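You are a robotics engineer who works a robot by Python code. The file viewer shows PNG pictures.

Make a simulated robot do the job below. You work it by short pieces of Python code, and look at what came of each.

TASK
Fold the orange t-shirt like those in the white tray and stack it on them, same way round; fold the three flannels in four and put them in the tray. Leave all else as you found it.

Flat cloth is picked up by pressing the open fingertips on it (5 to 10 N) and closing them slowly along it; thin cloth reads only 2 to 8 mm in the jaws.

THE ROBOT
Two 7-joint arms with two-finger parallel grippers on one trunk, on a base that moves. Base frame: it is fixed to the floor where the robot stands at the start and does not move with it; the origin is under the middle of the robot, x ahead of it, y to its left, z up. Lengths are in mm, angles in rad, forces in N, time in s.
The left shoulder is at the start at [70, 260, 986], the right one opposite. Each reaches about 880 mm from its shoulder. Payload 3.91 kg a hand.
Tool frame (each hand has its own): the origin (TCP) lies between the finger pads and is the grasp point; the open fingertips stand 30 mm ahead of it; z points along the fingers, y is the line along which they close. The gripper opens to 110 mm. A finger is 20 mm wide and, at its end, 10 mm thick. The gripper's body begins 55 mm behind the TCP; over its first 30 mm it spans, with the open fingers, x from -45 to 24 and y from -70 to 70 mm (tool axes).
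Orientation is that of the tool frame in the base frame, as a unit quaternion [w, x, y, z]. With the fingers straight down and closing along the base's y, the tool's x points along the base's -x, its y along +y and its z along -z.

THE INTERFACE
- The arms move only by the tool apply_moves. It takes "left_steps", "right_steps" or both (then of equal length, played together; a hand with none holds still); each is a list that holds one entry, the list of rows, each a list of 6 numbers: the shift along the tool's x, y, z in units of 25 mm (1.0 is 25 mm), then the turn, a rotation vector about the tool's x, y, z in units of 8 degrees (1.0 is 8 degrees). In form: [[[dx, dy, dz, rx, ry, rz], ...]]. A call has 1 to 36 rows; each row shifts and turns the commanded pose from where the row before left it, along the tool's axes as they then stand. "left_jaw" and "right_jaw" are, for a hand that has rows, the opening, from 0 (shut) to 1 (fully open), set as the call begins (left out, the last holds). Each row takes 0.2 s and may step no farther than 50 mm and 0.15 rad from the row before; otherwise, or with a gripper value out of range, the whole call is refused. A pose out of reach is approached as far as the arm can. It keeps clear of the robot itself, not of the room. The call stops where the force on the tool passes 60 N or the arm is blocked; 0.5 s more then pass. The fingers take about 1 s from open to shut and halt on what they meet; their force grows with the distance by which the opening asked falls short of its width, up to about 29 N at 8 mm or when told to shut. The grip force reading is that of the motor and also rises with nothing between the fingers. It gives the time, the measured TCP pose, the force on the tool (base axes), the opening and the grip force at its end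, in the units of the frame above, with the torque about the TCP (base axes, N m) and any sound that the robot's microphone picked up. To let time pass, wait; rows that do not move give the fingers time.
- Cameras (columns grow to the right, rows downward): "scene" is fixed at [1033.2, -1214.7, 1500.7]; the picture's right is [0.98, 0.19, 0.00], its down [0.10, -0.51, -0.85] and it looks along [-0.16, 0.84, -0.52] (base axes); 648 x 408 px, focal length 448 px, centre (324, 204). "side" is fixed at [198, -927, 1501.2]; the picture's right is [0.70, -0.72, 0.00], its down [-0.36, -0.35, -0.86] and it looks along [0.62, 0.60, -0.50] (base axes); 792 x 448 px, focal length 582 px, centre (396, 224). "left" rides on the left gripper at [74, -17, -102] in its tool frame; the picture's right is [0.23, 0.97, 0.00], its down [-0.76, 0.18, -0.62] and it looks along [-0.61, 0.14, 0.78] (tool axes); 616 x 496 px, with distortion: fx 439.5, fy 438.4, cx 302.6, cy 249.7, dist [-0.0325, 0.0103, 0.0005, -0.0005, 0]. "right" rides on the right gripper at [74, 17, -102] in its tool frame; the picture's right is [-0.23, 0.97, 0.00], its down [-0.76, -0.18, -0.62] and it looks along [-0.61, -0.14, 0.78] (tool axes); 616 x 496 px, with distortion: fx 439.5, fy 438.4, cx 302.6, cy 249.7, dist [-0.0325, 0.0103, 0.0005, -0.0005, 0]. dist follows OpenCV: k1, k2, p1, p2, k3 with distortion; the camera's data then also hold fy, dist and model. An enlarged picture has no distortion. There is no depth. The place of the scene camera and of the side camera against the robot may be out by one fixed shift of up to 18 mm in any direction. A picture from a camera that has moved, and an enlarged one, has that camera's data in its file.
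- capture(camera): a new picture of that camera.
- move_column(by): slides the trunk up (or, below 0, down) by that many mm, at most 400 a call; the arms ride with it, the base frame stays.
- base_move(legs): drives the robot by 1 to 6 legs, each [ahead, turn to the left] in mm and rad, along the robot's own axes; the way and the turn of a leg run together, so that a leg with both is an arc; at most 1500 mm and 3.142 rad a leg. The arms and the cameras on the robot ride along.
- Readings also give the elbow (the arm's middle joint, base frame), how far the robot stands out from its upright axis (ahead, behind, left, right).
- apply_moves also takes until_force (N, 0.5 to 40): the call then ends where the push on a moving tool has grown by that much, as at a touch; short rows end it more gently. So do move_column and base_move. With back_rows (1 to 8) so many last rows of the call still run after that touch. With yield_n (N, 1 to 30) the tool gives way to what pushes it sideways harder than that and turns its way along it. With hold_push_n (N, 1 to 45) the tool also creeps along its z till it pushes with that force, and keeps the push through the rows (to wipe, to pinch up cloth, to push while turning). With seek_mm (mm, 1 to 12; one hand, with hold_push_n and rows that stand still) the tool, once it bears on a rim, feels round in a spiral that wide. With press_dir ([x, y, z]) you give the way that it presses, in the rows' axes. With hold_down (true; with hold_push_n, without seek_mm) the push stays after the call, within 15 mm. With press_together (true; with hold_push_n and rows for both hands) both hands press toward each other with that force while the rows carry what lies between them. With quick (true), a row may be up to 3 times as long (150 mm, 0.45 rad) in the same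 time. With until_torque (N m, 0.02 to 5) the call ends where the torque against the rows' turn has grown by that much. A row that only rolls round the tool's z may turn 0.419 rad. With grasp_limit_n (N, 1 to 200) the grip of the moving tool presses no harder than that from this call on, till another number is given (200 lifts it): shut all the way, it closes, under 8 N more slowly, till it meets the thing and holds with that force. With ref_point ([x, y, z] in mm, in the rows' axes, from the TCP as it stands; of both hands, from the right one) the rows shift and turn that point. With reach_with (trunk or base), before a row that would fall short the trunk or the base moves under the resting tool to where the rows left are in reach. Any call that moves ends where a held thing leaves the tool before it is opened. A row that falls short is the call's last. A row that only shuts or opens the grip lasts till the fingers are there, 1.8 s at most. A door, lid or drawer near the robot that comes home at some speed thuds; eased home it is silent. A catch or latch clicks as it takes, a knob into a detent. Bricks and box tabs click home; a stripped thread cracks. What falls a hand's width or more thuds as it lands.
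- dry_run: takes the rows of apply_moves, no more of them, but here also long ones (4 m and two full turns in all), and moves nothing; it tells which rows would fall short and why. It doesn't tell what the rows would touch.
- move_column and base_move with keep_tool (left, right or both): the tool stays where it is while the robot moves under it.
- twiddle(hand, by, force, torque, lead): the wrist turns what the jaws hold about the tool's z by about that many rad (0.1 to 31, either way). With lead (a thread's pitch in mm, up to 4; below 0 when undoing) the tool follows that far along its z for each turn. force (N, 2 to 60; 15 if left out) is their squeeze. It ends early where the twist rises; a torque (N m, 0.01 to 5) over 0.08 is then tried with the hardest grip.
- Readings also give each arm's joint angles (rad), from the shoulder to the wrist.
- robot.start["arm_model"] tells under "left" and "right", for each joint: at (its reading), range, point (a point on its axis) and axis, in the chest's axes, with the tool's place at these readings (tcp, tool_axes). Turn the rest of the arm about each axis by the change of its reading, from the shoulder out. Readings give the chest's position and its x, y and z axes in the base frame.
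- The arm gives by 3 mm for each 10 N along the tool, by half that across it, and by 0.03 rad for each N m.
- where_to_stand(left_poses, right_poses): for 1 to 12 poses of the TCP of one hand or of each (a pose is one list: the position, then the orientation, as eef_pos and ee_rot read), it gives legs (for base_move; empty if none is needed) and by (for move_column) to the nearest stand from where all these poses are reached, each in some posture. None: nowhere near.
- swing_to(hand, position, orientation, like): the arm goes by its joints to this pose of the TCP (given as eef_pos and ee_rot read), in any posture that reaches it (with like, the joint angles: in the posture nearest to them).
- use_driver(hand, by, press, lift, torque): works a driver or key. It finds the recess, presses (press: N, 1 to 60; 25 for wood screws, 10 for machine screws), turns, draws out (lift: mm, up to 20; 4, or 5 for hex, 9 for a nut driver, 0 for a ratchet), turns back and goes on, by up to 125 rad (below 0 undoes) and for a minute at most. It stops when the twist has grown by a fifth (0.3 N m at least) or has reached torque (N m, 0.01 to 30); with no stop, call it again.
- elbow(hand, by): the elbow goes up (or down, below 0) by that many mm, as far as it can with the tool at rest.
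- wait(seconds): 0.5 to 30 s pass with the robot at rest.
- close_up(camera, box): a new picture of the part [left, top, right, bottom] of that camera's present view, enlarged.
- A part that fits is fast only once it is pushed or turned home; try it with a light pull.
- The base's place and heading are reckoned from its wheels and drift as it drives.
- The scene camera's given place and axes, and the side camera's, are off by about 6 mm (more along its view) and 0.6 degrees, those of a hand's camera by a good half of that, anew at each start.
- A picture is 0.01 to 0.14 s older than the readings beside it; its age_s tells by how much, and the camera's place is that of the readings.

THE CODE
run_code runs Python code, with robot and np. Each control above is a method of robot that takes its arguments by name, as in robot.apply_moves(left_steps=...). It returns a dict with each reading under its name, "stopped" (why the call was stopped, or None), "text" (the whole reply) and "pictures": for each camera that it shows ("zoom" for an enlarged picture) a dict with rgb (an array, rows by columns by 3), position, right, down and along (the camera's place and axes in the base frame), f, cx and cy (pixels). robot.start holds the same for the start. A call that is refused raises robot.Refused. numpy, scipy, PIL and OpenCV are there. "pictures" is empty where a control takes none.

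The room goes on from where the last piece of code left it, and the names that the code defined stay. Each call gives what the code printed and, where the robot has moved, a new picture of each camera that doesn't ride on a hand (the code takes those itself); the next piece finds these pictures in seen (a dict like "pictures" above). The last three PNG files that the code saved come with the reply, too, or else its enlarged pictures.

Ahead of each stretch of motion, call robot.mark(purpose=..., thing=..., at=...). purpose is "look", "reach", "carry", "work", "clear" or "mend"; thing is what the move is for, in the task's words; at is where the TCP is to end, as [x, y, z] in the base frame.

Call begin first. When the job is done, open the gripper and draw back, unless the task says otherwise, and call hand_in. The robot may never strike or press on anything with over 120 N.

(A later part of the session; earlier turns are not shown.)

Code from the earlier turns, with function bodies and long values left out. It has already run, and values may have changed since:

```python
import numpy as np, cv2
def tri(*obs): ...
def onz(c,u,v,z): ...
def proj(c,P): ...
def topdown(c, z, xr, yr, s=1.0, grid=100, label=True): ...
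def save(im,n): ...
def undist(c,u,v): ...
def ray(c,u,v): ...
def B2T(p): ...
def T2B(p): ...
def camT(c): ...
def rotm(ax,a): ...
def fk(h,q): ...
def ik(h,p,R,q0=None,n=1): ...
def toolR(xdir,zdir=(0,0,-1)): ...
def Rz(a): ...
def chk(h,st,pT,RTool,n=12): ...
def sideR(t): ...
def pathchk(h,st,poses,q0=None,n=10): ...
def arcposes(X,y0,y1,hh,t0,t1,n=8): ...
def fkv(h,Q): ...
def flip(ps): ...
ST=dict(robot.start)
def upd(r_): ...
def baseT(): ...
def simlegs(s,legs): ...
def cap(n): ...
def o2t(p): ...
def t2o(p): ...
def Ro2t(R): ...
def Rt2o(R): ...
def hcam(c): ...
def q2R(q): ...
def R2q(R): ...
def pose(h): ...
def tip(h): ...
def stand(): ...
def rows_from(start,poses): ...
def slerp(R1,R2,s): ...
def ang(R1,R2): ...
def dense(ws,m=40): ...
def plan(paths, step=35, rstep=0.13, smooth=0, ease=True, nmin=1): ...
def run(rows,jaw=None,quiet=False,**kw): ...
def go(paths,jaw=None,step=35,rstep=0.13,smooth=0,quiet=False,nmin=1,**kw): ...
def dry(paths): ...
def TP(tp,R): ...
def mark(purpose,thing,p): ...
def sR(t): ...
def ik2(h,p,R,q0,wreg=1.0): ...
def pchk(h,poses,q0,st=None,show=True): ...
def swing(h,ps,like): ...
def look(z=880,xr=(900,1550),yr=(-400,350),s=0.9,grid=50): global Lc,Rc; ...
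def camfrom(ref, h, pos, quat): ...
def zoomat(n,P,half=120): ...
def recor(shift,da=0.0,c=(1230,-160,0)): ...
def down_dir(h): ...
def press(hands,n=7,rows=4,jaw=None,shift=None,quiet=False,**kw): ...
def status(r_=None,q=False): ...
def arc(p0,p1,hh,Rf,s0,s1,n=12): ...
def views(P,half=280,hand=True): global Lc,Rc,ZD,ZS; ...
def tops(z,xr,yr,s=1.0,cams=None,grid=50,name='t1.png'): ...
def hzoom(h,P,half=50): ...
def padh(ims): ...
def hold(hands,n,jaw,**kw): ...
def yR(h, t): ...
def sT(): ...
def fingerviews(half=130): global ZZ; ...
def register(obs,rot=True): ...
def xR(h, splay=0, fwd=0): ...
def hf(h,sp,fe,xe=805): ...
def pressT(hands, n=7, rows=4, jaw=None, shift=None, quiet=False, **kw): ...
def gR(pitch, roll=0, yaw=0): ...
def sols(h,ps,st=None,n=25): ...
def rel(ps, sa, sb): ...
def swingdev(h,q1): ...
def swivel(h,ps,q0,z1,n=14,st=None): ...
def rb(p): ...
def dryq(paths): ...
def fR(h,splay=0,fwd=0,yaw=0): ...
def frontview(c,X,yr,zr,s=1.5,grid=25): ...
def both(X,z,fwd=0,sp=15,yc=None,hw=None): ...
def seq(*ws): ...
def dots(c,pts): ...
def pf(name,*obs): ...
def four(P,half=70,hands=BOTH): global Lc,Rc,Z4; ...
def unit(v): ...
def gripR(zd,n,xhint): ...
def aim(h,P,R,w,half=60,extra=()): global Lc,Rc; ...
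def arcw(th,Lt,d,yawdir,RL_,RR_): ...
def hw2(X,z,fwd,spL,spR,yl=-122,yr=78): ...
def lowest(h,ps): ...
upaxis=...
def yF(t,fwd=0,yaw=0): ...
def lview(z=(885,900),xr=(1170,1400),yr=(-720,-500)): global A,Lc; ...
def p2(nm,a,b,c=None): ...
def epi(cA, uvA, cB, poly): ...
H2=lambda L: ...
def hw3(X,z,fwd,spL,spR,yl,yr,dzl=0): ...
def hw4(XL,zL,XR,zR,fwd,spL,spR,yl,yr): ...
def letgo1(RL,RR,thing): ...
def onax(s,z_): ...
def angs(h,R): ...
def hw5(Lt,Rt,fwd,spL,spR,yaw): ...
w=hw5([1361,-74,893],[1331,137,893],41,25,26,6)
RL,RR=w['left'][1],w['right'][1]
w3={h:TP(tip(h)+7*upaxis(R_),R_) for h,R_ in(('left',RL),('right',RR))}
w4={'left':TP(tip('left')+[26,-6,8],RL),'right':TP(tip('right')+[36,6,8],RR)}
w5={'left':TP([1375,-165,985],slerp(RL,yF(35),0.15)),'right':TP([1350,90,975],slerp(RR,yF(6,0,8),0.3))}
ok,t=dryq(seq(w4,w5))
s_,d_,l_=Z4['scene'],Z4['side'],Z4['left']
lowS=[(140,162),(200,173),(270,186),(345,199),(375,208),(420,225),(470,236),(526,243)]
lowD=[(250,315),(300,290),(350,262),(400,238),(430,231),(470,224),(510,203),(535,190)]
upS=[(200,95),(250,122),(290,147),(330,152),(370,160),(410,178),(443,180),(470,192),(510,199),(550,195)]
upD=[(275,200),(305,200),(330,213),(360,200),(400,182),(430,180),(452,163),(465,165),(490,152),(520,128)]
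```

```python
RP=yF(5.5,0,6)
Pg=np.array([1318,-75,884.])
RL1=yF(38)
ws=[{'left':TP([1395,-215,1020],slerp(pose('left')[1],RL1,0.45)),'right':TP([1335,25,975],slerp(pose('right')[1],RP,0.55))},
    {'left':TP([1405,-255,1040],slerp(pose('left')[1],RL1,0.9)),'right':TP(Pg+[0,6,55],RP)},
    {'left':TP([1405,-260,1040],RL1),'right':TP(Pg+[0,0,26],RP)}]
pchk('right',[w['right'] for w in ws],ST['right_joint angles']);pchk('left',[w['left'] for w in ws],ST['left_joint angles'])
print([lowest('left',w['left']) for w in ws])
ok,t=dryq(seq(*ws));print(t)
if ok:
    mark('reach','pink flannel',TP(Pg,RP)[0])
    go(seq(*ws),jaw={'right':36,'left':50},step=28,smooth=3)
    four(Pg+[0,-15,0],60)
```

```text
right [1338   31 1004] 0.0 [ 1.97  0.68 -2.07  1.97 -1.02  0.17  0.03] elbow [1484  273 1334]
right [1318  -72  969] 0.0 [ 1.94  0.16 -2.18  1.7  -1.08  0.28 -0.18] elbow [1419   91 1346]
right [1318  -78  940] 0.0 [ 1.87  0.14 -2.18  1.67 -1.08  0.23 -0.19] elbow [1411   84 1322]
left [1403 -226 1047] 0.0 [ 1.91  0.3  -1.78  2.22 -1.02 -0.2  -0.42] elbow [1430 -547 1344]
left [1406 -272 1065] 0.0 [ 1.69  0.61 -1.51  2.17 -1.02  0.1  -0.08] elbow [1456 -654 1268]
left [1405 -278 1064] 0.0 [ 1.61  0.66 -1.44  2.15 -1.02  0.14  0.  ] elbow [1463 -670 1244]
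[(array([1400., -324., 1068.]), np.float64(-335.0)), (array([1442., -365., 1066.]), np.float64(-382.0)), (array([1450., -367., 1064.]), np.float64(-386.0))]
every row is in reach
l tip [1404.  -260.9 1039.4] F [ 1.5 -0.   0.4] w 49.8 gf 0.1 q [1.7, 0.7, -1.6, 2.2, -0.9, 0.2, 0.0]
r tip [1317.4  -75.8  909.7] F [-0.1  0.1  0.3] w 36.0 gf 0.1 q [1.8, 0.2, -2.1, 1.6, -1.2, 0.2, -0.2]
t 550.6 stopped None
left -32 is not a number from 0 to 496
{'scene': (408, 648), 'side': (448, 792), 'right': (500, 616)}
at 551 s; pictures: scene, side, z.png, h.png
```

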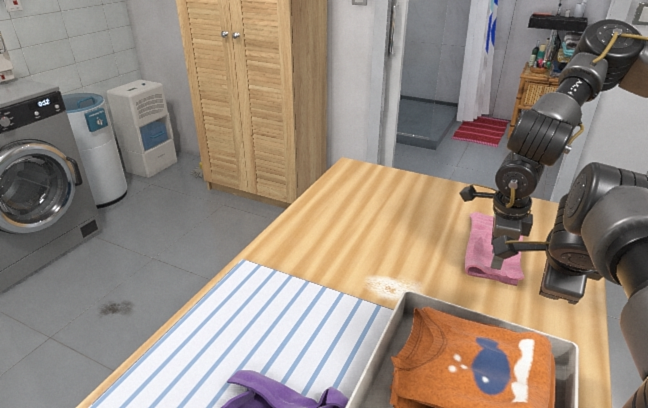

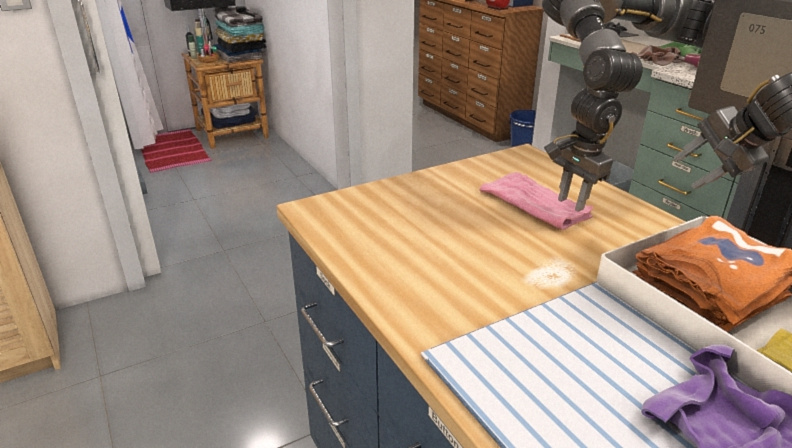

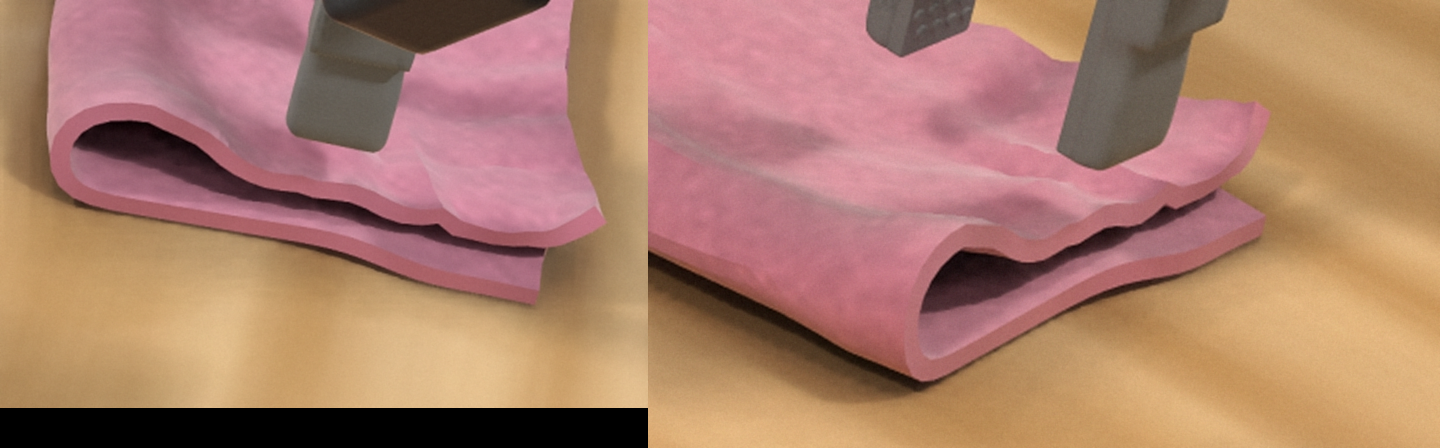

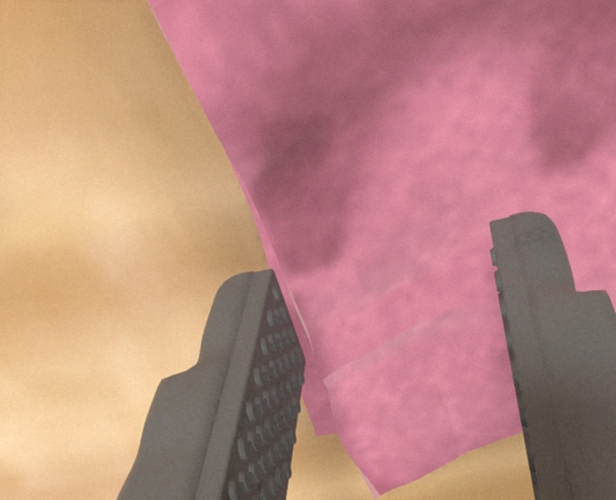

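```python
r_=Z4['right'];s_,d_=Z4['scene'],Z4['side']
print('top edge',[onz(r_,u,v,888).round(1) for u,v in ((228,150),(252,195),(275,255),(300,320),(326,380),(345,440))])
print('low edge',[onz(r_,u,v,881).round(1) for u,v in ((238,180),(255,225),(272,268),(303,385),(314,436))])
p,R=pose('right');w_=ST['right_gripper_width']
for sx in(10,-10):
    P_=p+30*R[:,2]-w_/2*R[:,1]+sx*R[:,0];print(P_.round(1),np.round(proj(r_,P_)))
    P_=p+30*R[:,2]-(w_/2+10)*R[:,1]+sx*R[:,0];print(' outer',P_.round(1),np.round(proj(s_,P_)),np.round(proj(d_,P_)))
pf('finger outer corner far',(s_,289,133),(d_,1098-648,168));pf('near',(s_,381,151),(d_,1158-648,143))
pf('notch',(s_,440,219),(d_,1165-648,197));pf('lowc',(s_,538,297),(d_,1264-648,227))
```

```text
top edge [array([1295. ,  -99.9,  888. ]), array([1303.5,  -97.6,  888. ]), array([1315.6,  -96. ,  888. ]), array([1329.9,  -94. ,  888. ]), array([1344.7,  -91.4,  888. ]), array([1360.8,  -90. ,  888. ])]
low edge [array([1303. , -100.3,  881. ]), array([1312.1,  -99.2,  881. ]), array([1321.4,  -97.9,  881. ]), array([1349.6,  -97.1,  881. ]), array([1363.6,  -97.2,  881. ])]
[1309.4  -94.7  908. ] [274. 272.]
 outer [1310.4 -104.6  907. ] [298. 150.] [441. 158.]
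[1329.2  -92.5  908. ] [308. 371.]
 outer [1330.3 -102.4  907. ] [395. 170.] [510. 127.]
finger outer corner far [1308. -108.  910.] [2.6, 2.6]
near [1326. -105.  909.] [3.0, 3.0]
notch [1342.  -96.  889.] [2.9, 2.9]
lowc [1364. -101.  879.] [3.4, 3.4]
at 551 s; pictures: none, as the robot has not moved
```

```python
t_=tip('right');P1=np.array([t_[0]+6,t_[1]-1.8,894.]);P2=P1+[0,0,-17]
go({'right':[TP(P1,RP),TP(P2,RP)]},step=4,until_force=6)
four(np.array([1322,-88,884.]),50,hands=['right'])
```

```text
l tip [1404.6 -260.9 1039.3] F [1.3 0.2 0.5] w 49.8 gf 0.1 q [1.7, 0.7, -1.6, 2.2, -0.9, 0.2, 0.0]
r tip [1323.3  -77.8  881.8] F [-0.2  0.8  2.8] w 35.6 gf 0.0 q [1.8, 0.2, -2.1, 1.6, -1.2, 0.1, -0.2]
t 553.3 stopped stopped in row 10 (right hand): the force on the tool changed by as much as was asked; the commanded pose now lies on the row's line, as far along as the tool got | stopped in row 10 (right hand): the force on the tool changed by as much as was asked; the commanded pose now lies on the row's line, as far along as the tool got
{'scene': (408, 648), 'side': (448, 792), 'right': (500, 616)}
at 553 s; pictures: scene, side, z.png, h.png
```

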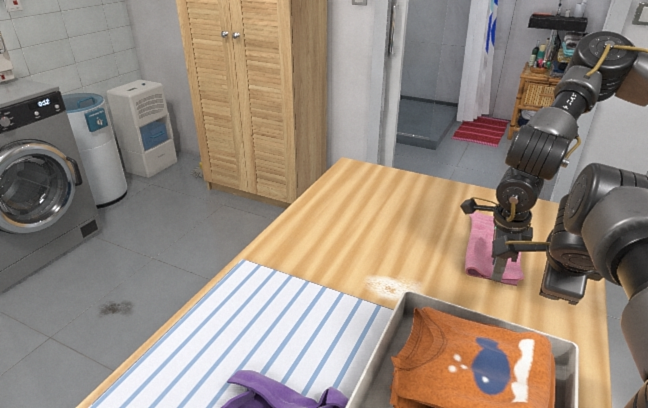

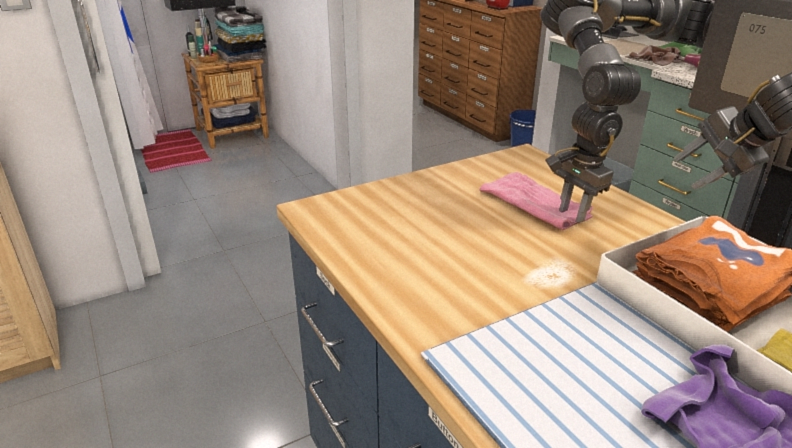

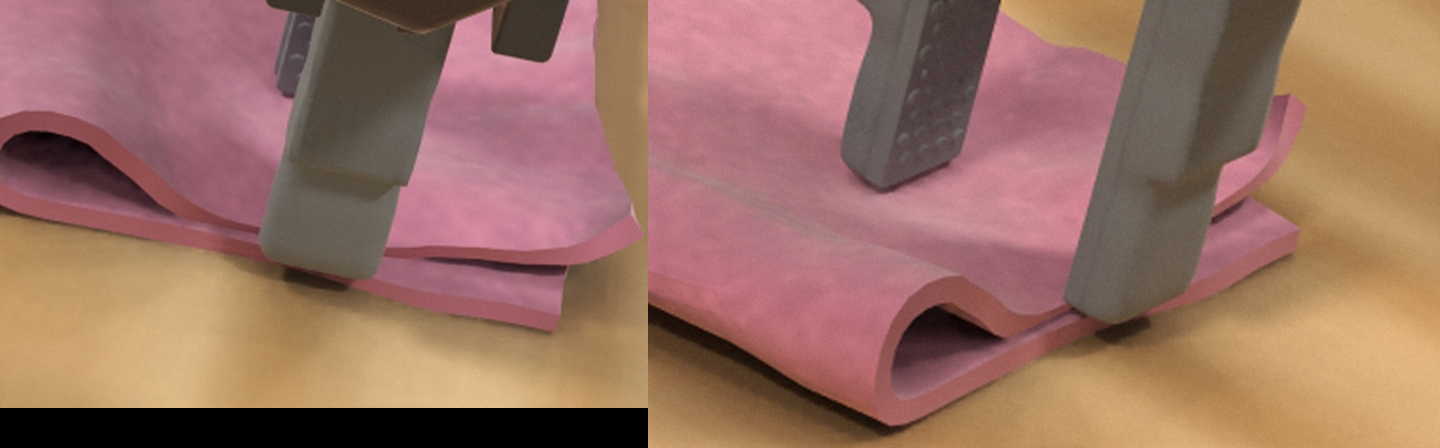

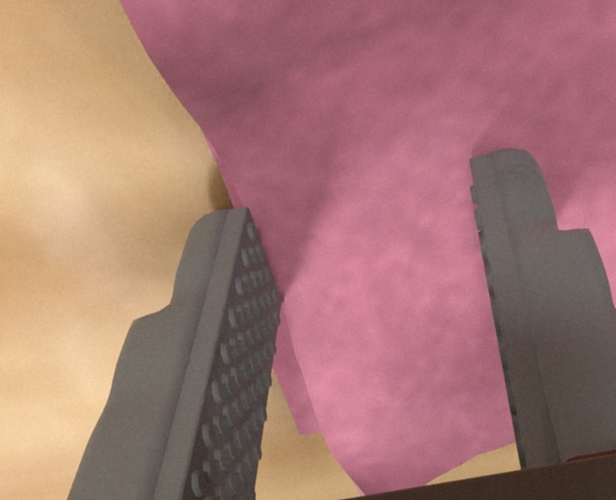

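```python
mark('work','pink flannel',pose('right')[0]+[0,12,0])
yh=unit(RP[:,1]*[1,1,0])
press(['right'],8,rows=3,quiet=True)
press(['right'],8,rows=2,jaw=29,shift={'right':3.5*yh},quiet=True)
press(['right'],8,rows=2,jaw=22,shift={'right':3.5*yh})
four(np.array([1322,-82,886.]),50,hands=['right'])
```

```text
l tip [1405.  -261.3 1039.5] F [1.1 0.1 0.5] w 49.8 gf 0.0 q [1.7, 0.7, -1.6, 2.2, -0.9, 0.2, 0.0]
r tip [1323.1  -73.3  880.2] F [-0.1 -2.5  7.4] w 22.1 gf 2.1 q [1.8, 0.2, -2.1, 1.6, -1.1, 0.1, -0.2]
t 555.6 stopped None
{'scene': (408, 648), 'side': (448, 792), 'right': (500, 616)}
at 556 s; pictures: scene, side, z.png, h.png
```

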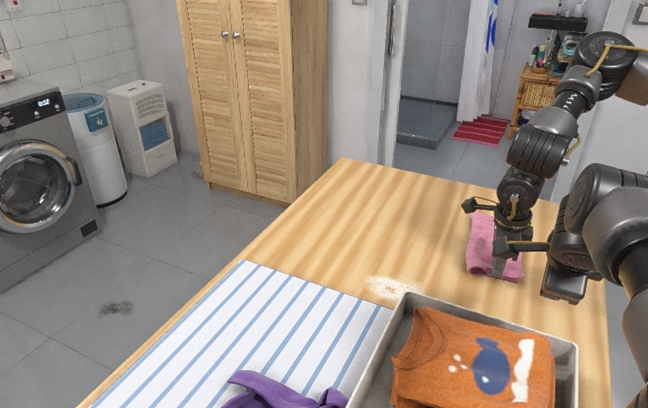

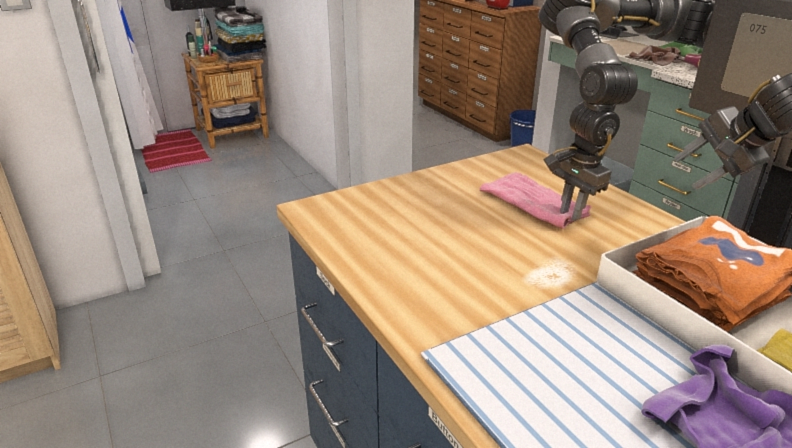

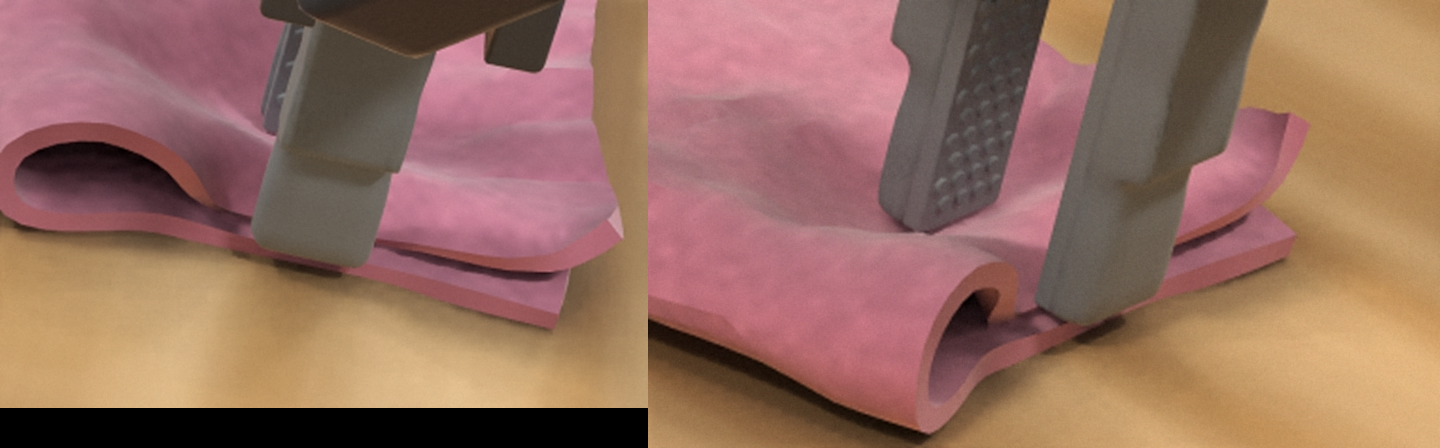

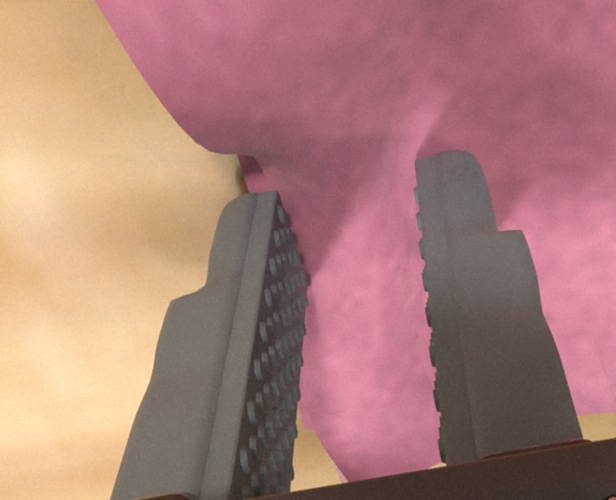

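```python
press(['right'],8,rows=2,jaw=15,shift={'right':3.5*yh},quiet=True)
press(['right'],8,rows=3,jaw=0,shift={'right':2*yh})
four(np.array([1322,-75,886.]),50,hands=['right'])
```

```text
l tip [1404.9 -261.5 1039.5] F [1.2 0.2 0.5] w 49.8 gf 0.2 q [1.7, 0.7, -1.6, 2.2, -0.9, 0.2, 0.0]
r tip [1322.5  -67.9  880.6] F [ 0.4 -2.4  7.4] w 4.3 gf 29.1 q [1.8, 0.2, -2.1, 1.6, -1.1, 0.1, -0.2]
t 557.8 stopped None
{'scene': (408, 648), 'side': (448, 792), 'right': (500, 616)}
at 558 s; pictures: scene, side, z.png, h.png
```

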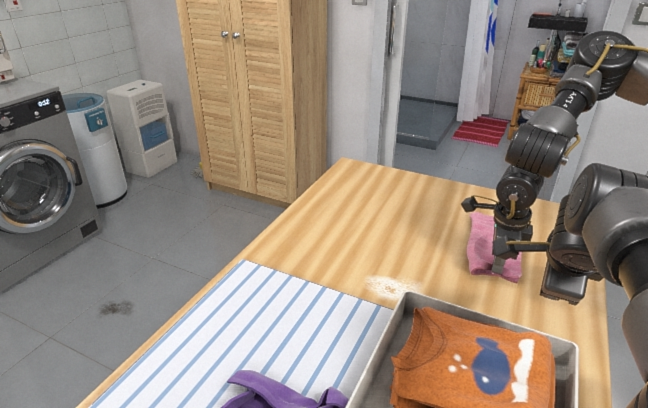

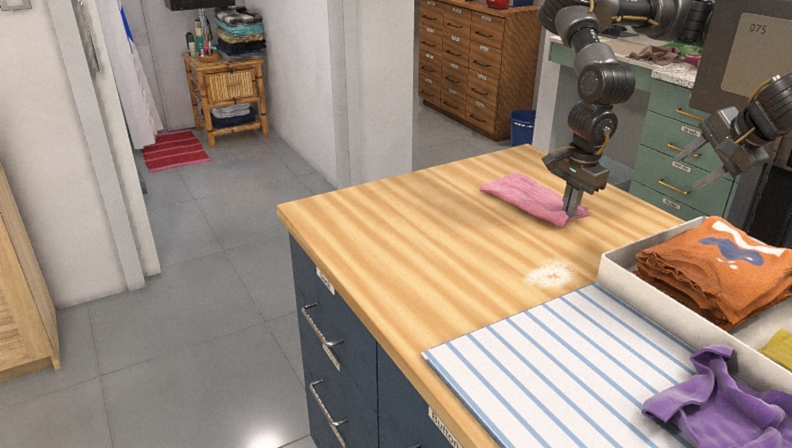

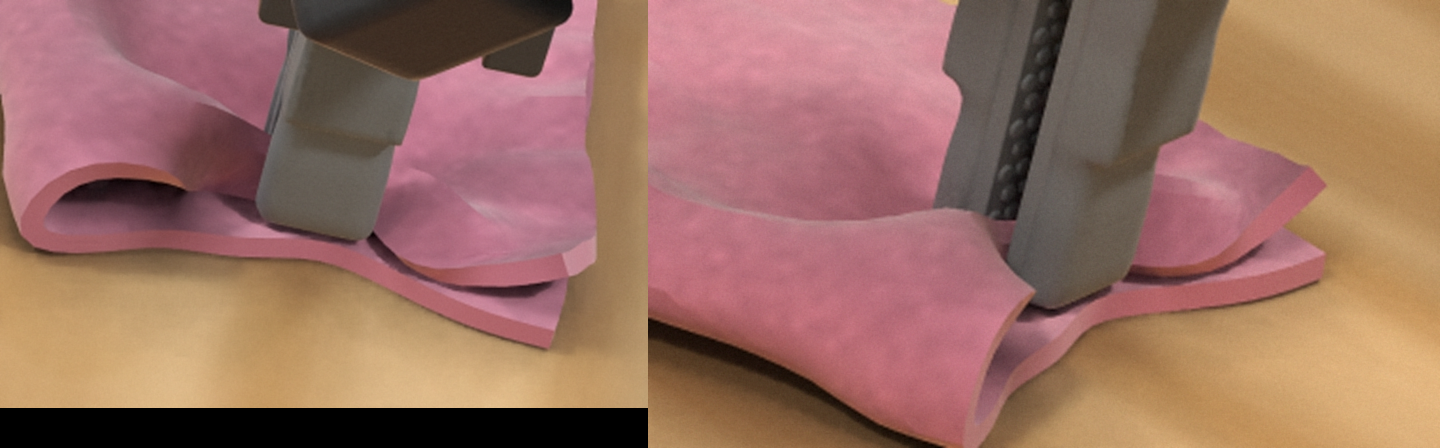

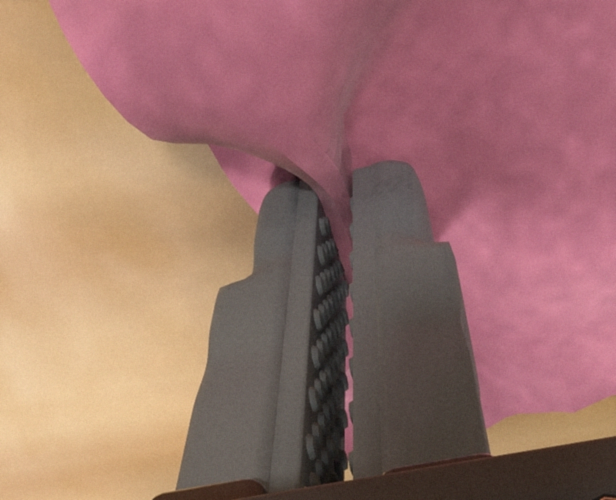

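```python
t_=tip('right')
go({'right':[TP(t_+[0,1,16],RP)]},step=8)
four(np.array([1322,-75,890.]),55,hands=['right'])
```

```text
l tip [1404.4 -261.  1039.5] F [0.7 0.1 0.4] w 49.8 gf 0.1 q [1.7, 0.7, -1.6, 2.2, -0.9, 0.2, 0.0]
r tip [1322.2  -64.4  893.5] F [-0.5 -0.1 -0.3] w 4.0 gf 29.2 q [1.8, 0.2, -2.1, 1.7, -1.2, 0.1, -0.2]
t 558.6 stopped None
{'scene': (408, 648), 'side': (448, 792), 'right': (500, 616)}
at 559 s; pictures: scene, side, z.png, h.png
```

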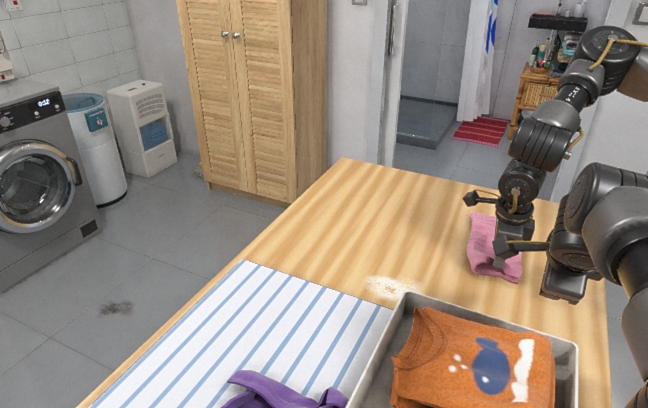

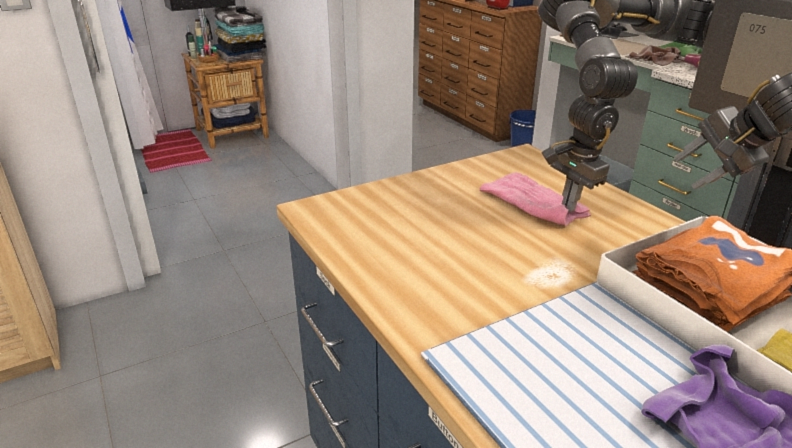

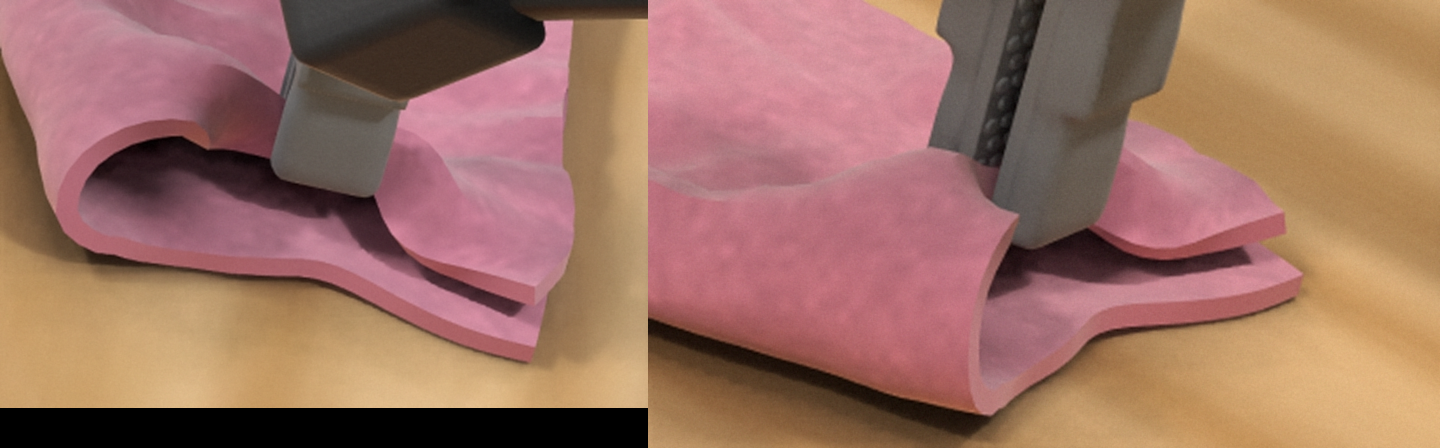

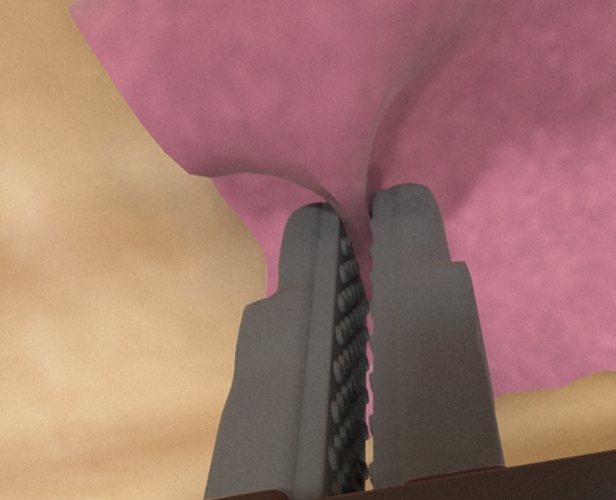

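```python
print(np.round(robot.start['arm_model']['left']['range'],2).tolist())
print({k:v for k,v in ST.items() if 'stand' in k or 'out' in k})
q0=ST['left_joint angles']
for Y in (20,60,100,130):
    for lean,yaw in ((35,0),(50,0),(50,25),(60,0),(60,25),(60,45)):
        R_=yF(lean,0,yaw);ps=TP([1345,Y,905],R_)
        e,q,el=pchk('left',[ps],q0,show=False)[0]
        print(Y,lean,yaw,round(e,1),q.round(2),el.round(),lowest('left',ps)[0][2])
```

```text
[[-1.15, 2.97], [-0.4, 2.57], [-2.57, 2.57], [0.03, 2.51], [-1.47, 1.47], [-2.01, 2.01], [-3.0, 3.0]]
{'stands out': [630.0, 280.0, 530.0, 380.0], "left joints allow a turn about the tool's z of": [2.967, -2.967], "right joints allow a turn about the tool's z of": [3.316, -2.967]}
20 35 0 0.0 [ 1.42 -0.16 -1.63  1.22 -0.89  0.   -0.23] [1417. -373. 1172.] 934.0
20 50 0 0.0 [ 1.31 -0.01 -1.63  1.36 -0.61 -0.   -0.32] [1416. -429. 1129.] 906.0
20 50 25 0.0 [ 1.22 -0.01 -1.57  1.58 -0.62 -0.57 -0.  ] [1426. -428. 1097.] 906.0
20 60 0 0.0 [ 1.25  0.05 -1.68  1.39 -0.39  0.06 -0.38] [1422. -454. 1104.] 887.0
20 60 25 0.0 [ 1.19  0.05 -1.71  1.63 -0.25 -0.56 -0.16] [1430. -454. 1083.] 887.0
20 60 45 0.0 [ 1.03 -0.03 -1.62  1.68 -0.17 -1.03 -0.19] [1457. -424. 1033.] 887.0
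60 35 0 0.0 [ 1.43 -0.29 -1.66  1.06 -0.87  0.05 -0.24] [1430. -328. 1176.] 934.0
60 50 0 0.0 [ 1.3  -0.13 -1.62  1.23 -0.62  0.02 -0.34] [1423. -387. 1128.] 906.0
60 50 25 0.0 [ 1.19 -0.12 -1.53  1.45 -0.64 -0.56 -0.05] [1435. -389. 1091.] 906.0
60 60 0 0.0 [ 1.21 -0.05 -1.62  1.27 -0.44  0.06 -0.42] [1429. -413. 1095.] 887.0
60 60 25 0.0 [ 1.09 -0.04 -1.58  1.51 -0.33 -0.57 -0.26] [1446. -417. 1055.] 887.0
60 60 45 0.0 [ 0.99 -0.13 -1.58  1.56 -0.15 -1.01 -0.27] [1470. -385. 1024.] 887.0
100 35 0 8.2 [ 1.42 -0.38 -1.67  0.93 -0.84  0.08 -0.27] [1444. -295. 1175.] 934.0
100 50 0 0.0 [ 1.31 -0.25 -1.64  1.06 -0.61  0.06 -0.34] [1434. -342. 1133.] 906.0
100 50 25 0.0 [ 1.17 -0.23 -1.51  1.3  -0.63 -0.55 -0.1 ] [1446. -348. 1090.] 906.0
100 60 0 0.0 [ 1.22 -0.17 -1.63  1.12 -0.44  0.09 -0.42] [1436. -370. 1098.] 887.0
100 60 25 0.0 [ 1.08 -0.15 -1.55  1.38 -0.34 -0.55 -0.29] [1455. -377. 1053.] 887.0
100 60 45 0.0 [ 0.97 -0.24 -1.57  1.41 -0.13 -0.98 -0.31] [1482. -345. 1026.] 887.0
130 35 0 27.9 [ 1.38 -0.38 -1.63  0.94 -0.79  0.01 -0.29] [1447. -295. 1162.] 934.0
130 50 0 0.0 [ 1.32 -0.35 -1.68  0.92 -0.59  0.12 -0.33] [1446. -307. 1139.] 906.0
130 50 25 0.0 [ 1.16 -0.32 -1.5   1.17 -0.61 -0.53 -0.15] [1458. -317. 1091.] 906.0
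130 60 0 0.0 [ 1.22 -0.27 -1.64  0.99 -0.43  0.13 -0.42] [1446. -336. 1104.] 887.0
130 60 25 0.0 [ 1.07 -0.24 -1.54  1.27 -0.33 -0.53 -0.32] [1464. -346. 1055.] 887.0
130 60 45 0.0 [ 0.97 -0.32 -1.56  1.29 -0.12 -0.95 -0.33] [1493. -315. 1030.] 887.0
at 559 s; pictures: none, as the robot has not moved
```

```python
mark('mend','pink flannel',TP([1315,-15,948],yF(-32,0,6))[0])
ws=[{'left':TP([1385,-225,1005],yF(32)),'right':TP([1320,-48,925],yF(-12,0,6))},
    {'left':TP([1355,-165,950],yF(24)),'right':TP([1315,-15,948],yF(-32,0,6))}]
print([lowest('left',w['left']) for w in ws])
ok,t=dryq(seq(*ws));print(t)
if ok:
    go(seq(*ws),jaw={'left':36},step=20,rstep=0.1,smooth=3)
    four(np.array([1315,-60,900.]),100)
```

```text
[(array([1430., -329., 1040.]), np.float64(-345.0)), (array([1400., -264.,  999.]), np.float64(-276.0))]
every row is in reach
l tip [1355.  -164.9  949.7] F [ 0.6 -0.3  0.3] w 35.6 gf 0.1 q [1.6, 0.2, -1.7, 1.7, -1.0, 0.1, -0.0]
r tip [1314.4  -15.2  947. ] F [ 0.1 -0.2  0.1] w 4.0 gf 29.3 q [1.7, 0.7, -1.9, 1.7, -0.8, 0.4, -0.6]
t 560.9 stopped None
{'scene': (408, 648), 'side': (448, 792), 'left': (500, 616), 'right': (500, 616)}
at 561 s; pictures: scene, side, z.png, h.png
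```

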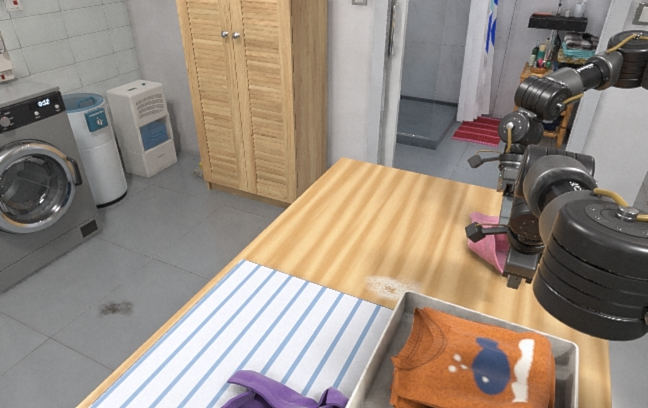

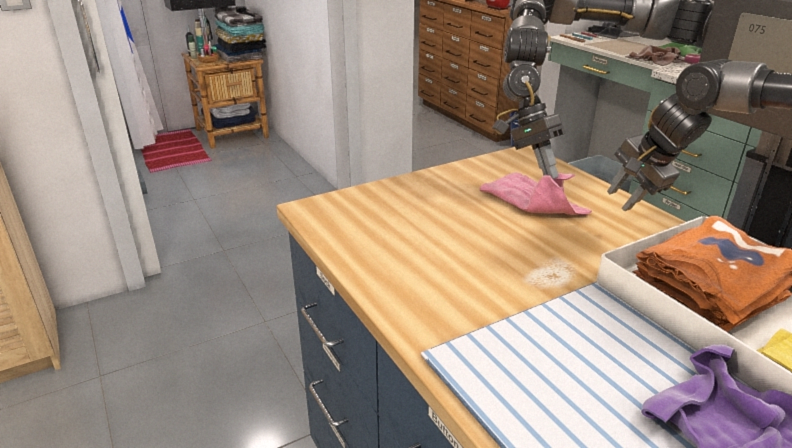

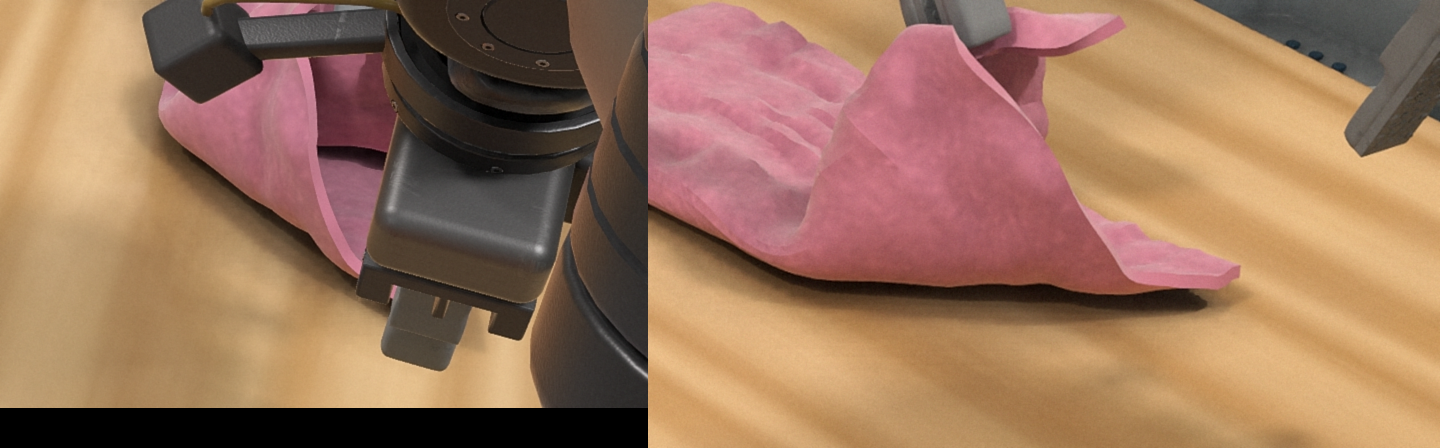

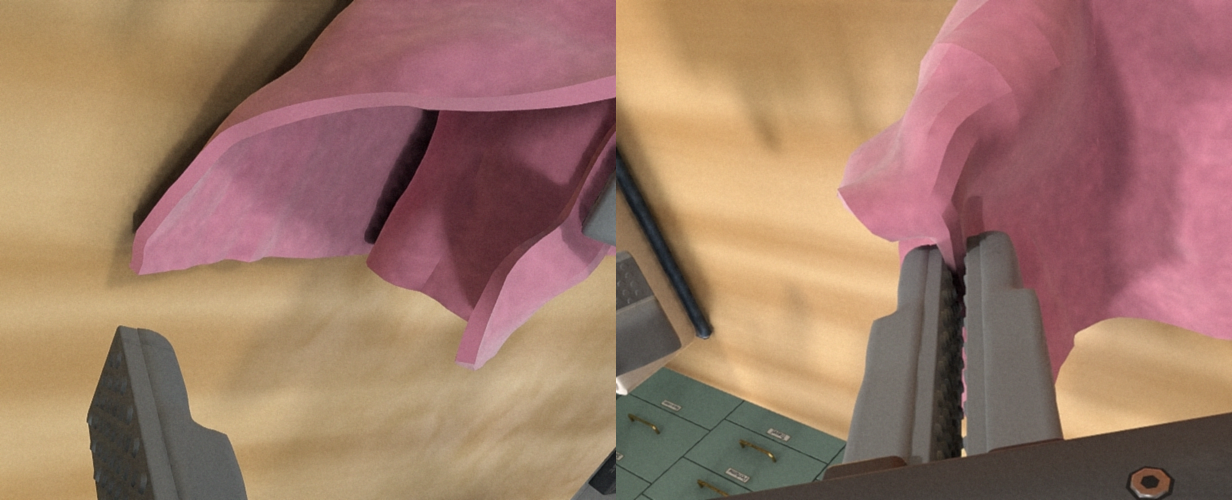

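```python
s_,d_,l_,r_=Z4['scene'],Z4['side'],Z4['left'],Z4['right']
pf('low corner',(d_,590,272),(l_,138,270))
pf('top corner',(d_,475,20),(l_,466,365))
edgeD=[(590,272),(570,282),(540,283),(500,281),(480,272),(455,240),(437,208),(415,165),(395,135),(370,105),(335,70),(308,35)]
edgeL=[(138,270),(142,237),(180,185),(222,137),(280,113),(350,100),(420,100),(500,104),(560,97),(614,87)]
for uv in edgeL[1:]: print(uv,epi(l_,uv,d_,edgeD))
edgeS=[(392,292),(360,270),(335,235),(320,190),(313,130),(308,60)]
for uv in edgeS[1:]: print('S',uv,epi(s_,uv,l_,edgeL))
print('open edge',[onz(l_,u,v,881).round(0) for u,v in ((138,272),(230,260),(368,258))])
print('fold line on table',[onz(d_,u,v,881).round(0) for u,v in ((150,275),(300,286),(420,286),(520,293))])
```

```text
low corner [1365.  -97.  887.] [0.6, 0.6]
top corner [1354.  -44.  955.] [0.1, 0.1]
(142, 237) (array([1356.,  -97.,  885.]), 0.0, array([568., 282.]))
(180, 185) (array([1340.,  -93.,  888.]), 0.1, array([524., 282.]))
(222, 137) (array([1326.,  -89.,  893.]), 0.1, array([485., 274.]))
(280, 113) (array([1316.,  -85.,  905.]), 0.0, array([458., 243.]))
(350, 100) (array([1308.,  -80.,  918.]), 0.0, array([435., 204.]))
(420, 100) (array([1304.,  -74.,  930.]), 0.1, array([414., 164.]))
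(500, 104) (array([1300.,  -63.,  941.]), 0.1, array([386., 124.]))
(560, 97) (array([1296.,  -56.,  947.]), 0.1, array([363.,  98.]))
(614, 87) (array([1292.,  -51.,  953.]), 0.0, array([344.,  79.]))
S (360, 270) (array([1331., -121.,  921.]), 0.0, array([172., 195.]))
S (335, 235) (array([1321., -143.,  949.]), 0.1, array([174., 193.]))
S (320, 190) (array([1313., -178.,  990.]), 0.0, array([140., 252.]))
S (313, 130) (array([1304.,  -39.,  917.]), 0.1, array([476., 103.]))
S (308, 60) (array([1296.,    8.,  917.]), 0.0, array([609.,  88.]))
open edge [array([1368.,  -91.,  881.]), array([1363.,  -59.,  881.]), array([1361.,   -2.,  881.])]
fold line on table [array([1251.,  -21.,  881.]), array([1287.,  -51.,  881.]), array([1320.,  -70.,  881.]), array([1344.,  -89.,  881.])]
at 561 s; pictures: none, as the robot has not moved
```

```python
RG=gripR((-0.25,0.70,-0.66),(0.72,0.52,0.35),(-0.5,0.3,0.8));print(RG.round(2))
ws=[{'left':TP([1345,-135,948],RG),'right':TP([1311,14,967],yF(-40,0,6))}]
print([lowest('left',w['left']) for w in ws])
pchk('left',[ws[0]['left']],ST['left_joint angles'])
ok,t=dryq(seq(*ws));print(t)
if ok:
    go(seq(*ws),jaw={'left':28},step=12,rstep=0.13)
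    four(np.array([1315,-55,910.]),90)
```

```text
[[-0.62  0.74 -0.25]
 [ 0.41  0.58  0.7 ]
 [ 0.67  0.33 -0.66]]
[(array([1342., -254.,  951.]), np.float64(-275.0))]
left [1353 -156  968] 0.0 [ 1.49  0.38 -1.77  1.95 -0.53 -0.35 -1.01] elbow [1420 -576 1191]
every row is in reach
l tip [1344.5 -135.4  948.1] F [ 1.9 -0.7  1.4] w 27.7 gf 0.1 q [1.5, 0.4, -1.8, 2.0, -0.5, -0.4, -1.0]
r tip [1311.    14.5  967. ] F [0.  0.  0.2] w 4.0 gf 29.6 q [1.7, 0.8, -1.9, 1.7, -0.8, 0.6, -0.7]
t 563.1 stopped None
{'scene': (408, 648), 'side': (448, 792), 'left': (500, 616), 'right': (500, 616)}
at 563 s; pictures: scene, side, z.png, h.png
```

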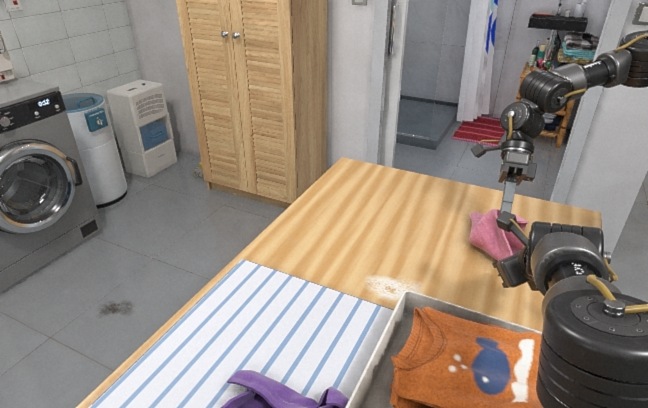

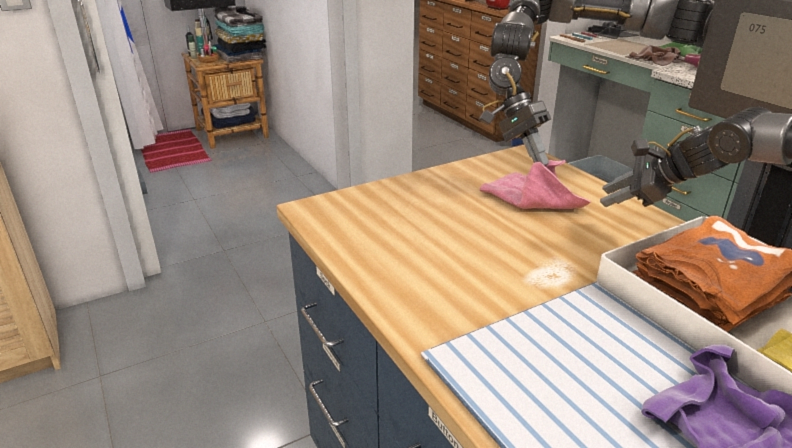

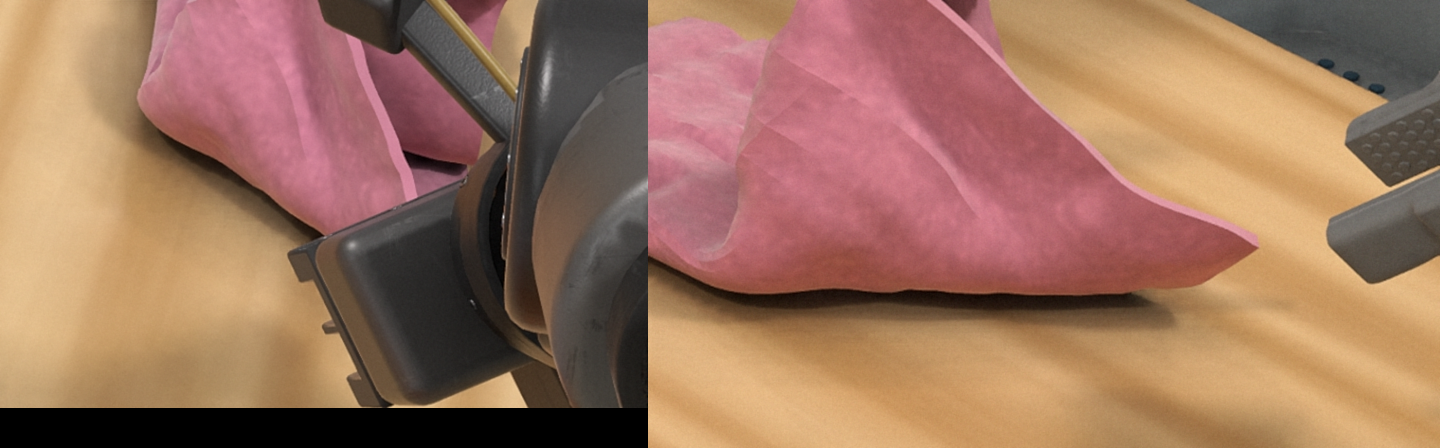

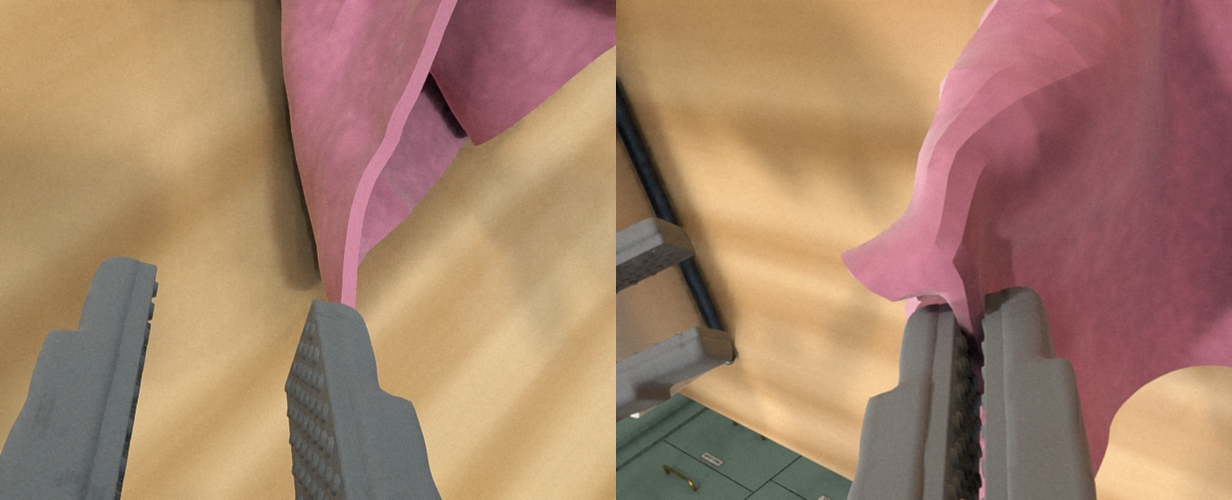

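```python
s_,d_,l_,r_=Z4['scene'],Z4['side'],Z4['left'],Z4['right']
edgeD=[(610,243),(575,227),(540,212),(500,197),(470,175),(440,145),(400,110),(360,70),(325,35),(290,0)]
edgeL=[(347,330),(348,300),(351,250),(358,205),(368,175),(390,140),(400,105),(420,70),(448,0)]
for uv in edgeD[:-1]: print(uv,epi(d_,uv,l_,edgeL))
openL=[(345,330),(355,290),(364,255),(400,222),(430,190),(462,145)]
for uv in [(590,264),(560,281),(520,290),(470,293)]: print('open',uv,epi(d_,uv,l_,openL))
```

```text
(610, 243) (array([1371.,  -83.,  903.]), 2.3, array([347., 330.]))
(575, 227) (array([1365.,  -77.,  906.]), 0.1, array([348., 306.]))
(540, 212) (array([1355.,  -72.,  911.]), 0.1, array([350., 260.]))
(500, 197) (array([1345.,  -65.,  915.]), 0.1, array([357., 212.]))
(470, 175) (array([1338.,  -59.,  921.]), 0.0, array([371., 170.]))
(440, 145) (array([1332.,  -52.,  929.]), 0.0, array([395., 122.]))
(400, 110) (array([1324.,  -42.,  938.]), 0.0, array([424.,  60.]))
(360, 70) (array([1316.,  -33.,  947.]), 1.9, array([448.,   0.]))
(325, 35) (array([1316.,  -23.,  948.]), 8.4, array([448.,   0.]))
open (590, 264) (array([1374.,  -75.,  892.]), 2.1, array([345., 330.]))
open (560, 281) (array([1377.,  -64.,  879.]), 0.7, array([345., 330.]))
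open (520, 290) (array([1377.,  -52.,  870.]), 0.0, array([349., 314.]))
open (470, 293) (array([1373.,  -37.,  863.]), 0.1, array([356., 285.]))
at 563 s; pictures: none, as the robot has not moved
```

```python
RG2=yF(10,18,-34);print(RG2.round(2))
G=np.array([1349,-66,899.])
w=[TP([1354,-100,950],slerp(RG,RG2,0.7)),TP(G-34*RG2[:,2],RG2),TP(G,RG2)]
pchk('left',w,ST['left_joint angles'])
# clearance to the right hand's body
def box(ps):
    p,R=ps;return np.array([p+R@[x,y,z] for x in(-45,-10,24) for y in(-70,-35,0,35,70) for z in(-55,-85,-120)]+[p+R@[x,y,z] for x in (55,95) for y in(-35,0,35) for z in(-85,-120)]+[p+R@[0,y,z] for y in(-15,15) for z in (30,0,-30)])
def gap(a,b):
    A,B=box(a),box(b);return np.linalg.norm(A[:,None]-B[None],axis=2).min().round(0)
print([gap(w_,pose('right')) for w_ in w])
ok,t=dryq({'left':w});print(t)
if ok and min(gap(w_,pose('right')) for w_ in w)>30:
    mark('mend','pink flannel',w[-1][0])
    go({'left':w},step=16,smooth=3)
    four(G,55,hands=['left'])
```

```text
[[-0.79  0.6  -0.16]
 [ 0.53  0.79  0.31]
 [ 0.31  0.17 -0.94]]
left [1360 -113  976] 0.0 [ 1.68  0.07 -1.78  1.77 -0.91 -0.2  -0.57] elbow [1403 -459 1262]
left [1359  -86  959] 0.0 [ 1.67 -0.1  -1.79  1.58 -1.04 -0.09 -0.52] elbow [1408 -398 1260]
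left [1354  -75  927] 0.0 [ 1.58 -0.13 -1.79  1.49 -1.04 -0.14 -0.6 ] elbow [1409 -387 1227]
[np.float64(95.0), np.float64(51.0), np.float64(51.0)]
every row is in reach
l tip [1349.4  -64.9  899. ] F [ 1.  -0.2  0.1] w 27.7 gf 0.0 q [1.6, -0.1, -1.9, 1.5, -1.0, -0.1, -0.6]
r tip [1311.1   14.6  967. ] F [-0.2 -0.1  0.2] w 4.0 gf 29.0 q [1.7, 0.8, -1.9, 1.7, -0.8, 0.6, -0.7]
t 565.1 stopped None
{'scene': (408, 648), 'side': (448, 792), 'left': (500, 616)}
at 565 s; pictures: scene, side, z.png, h.png
```

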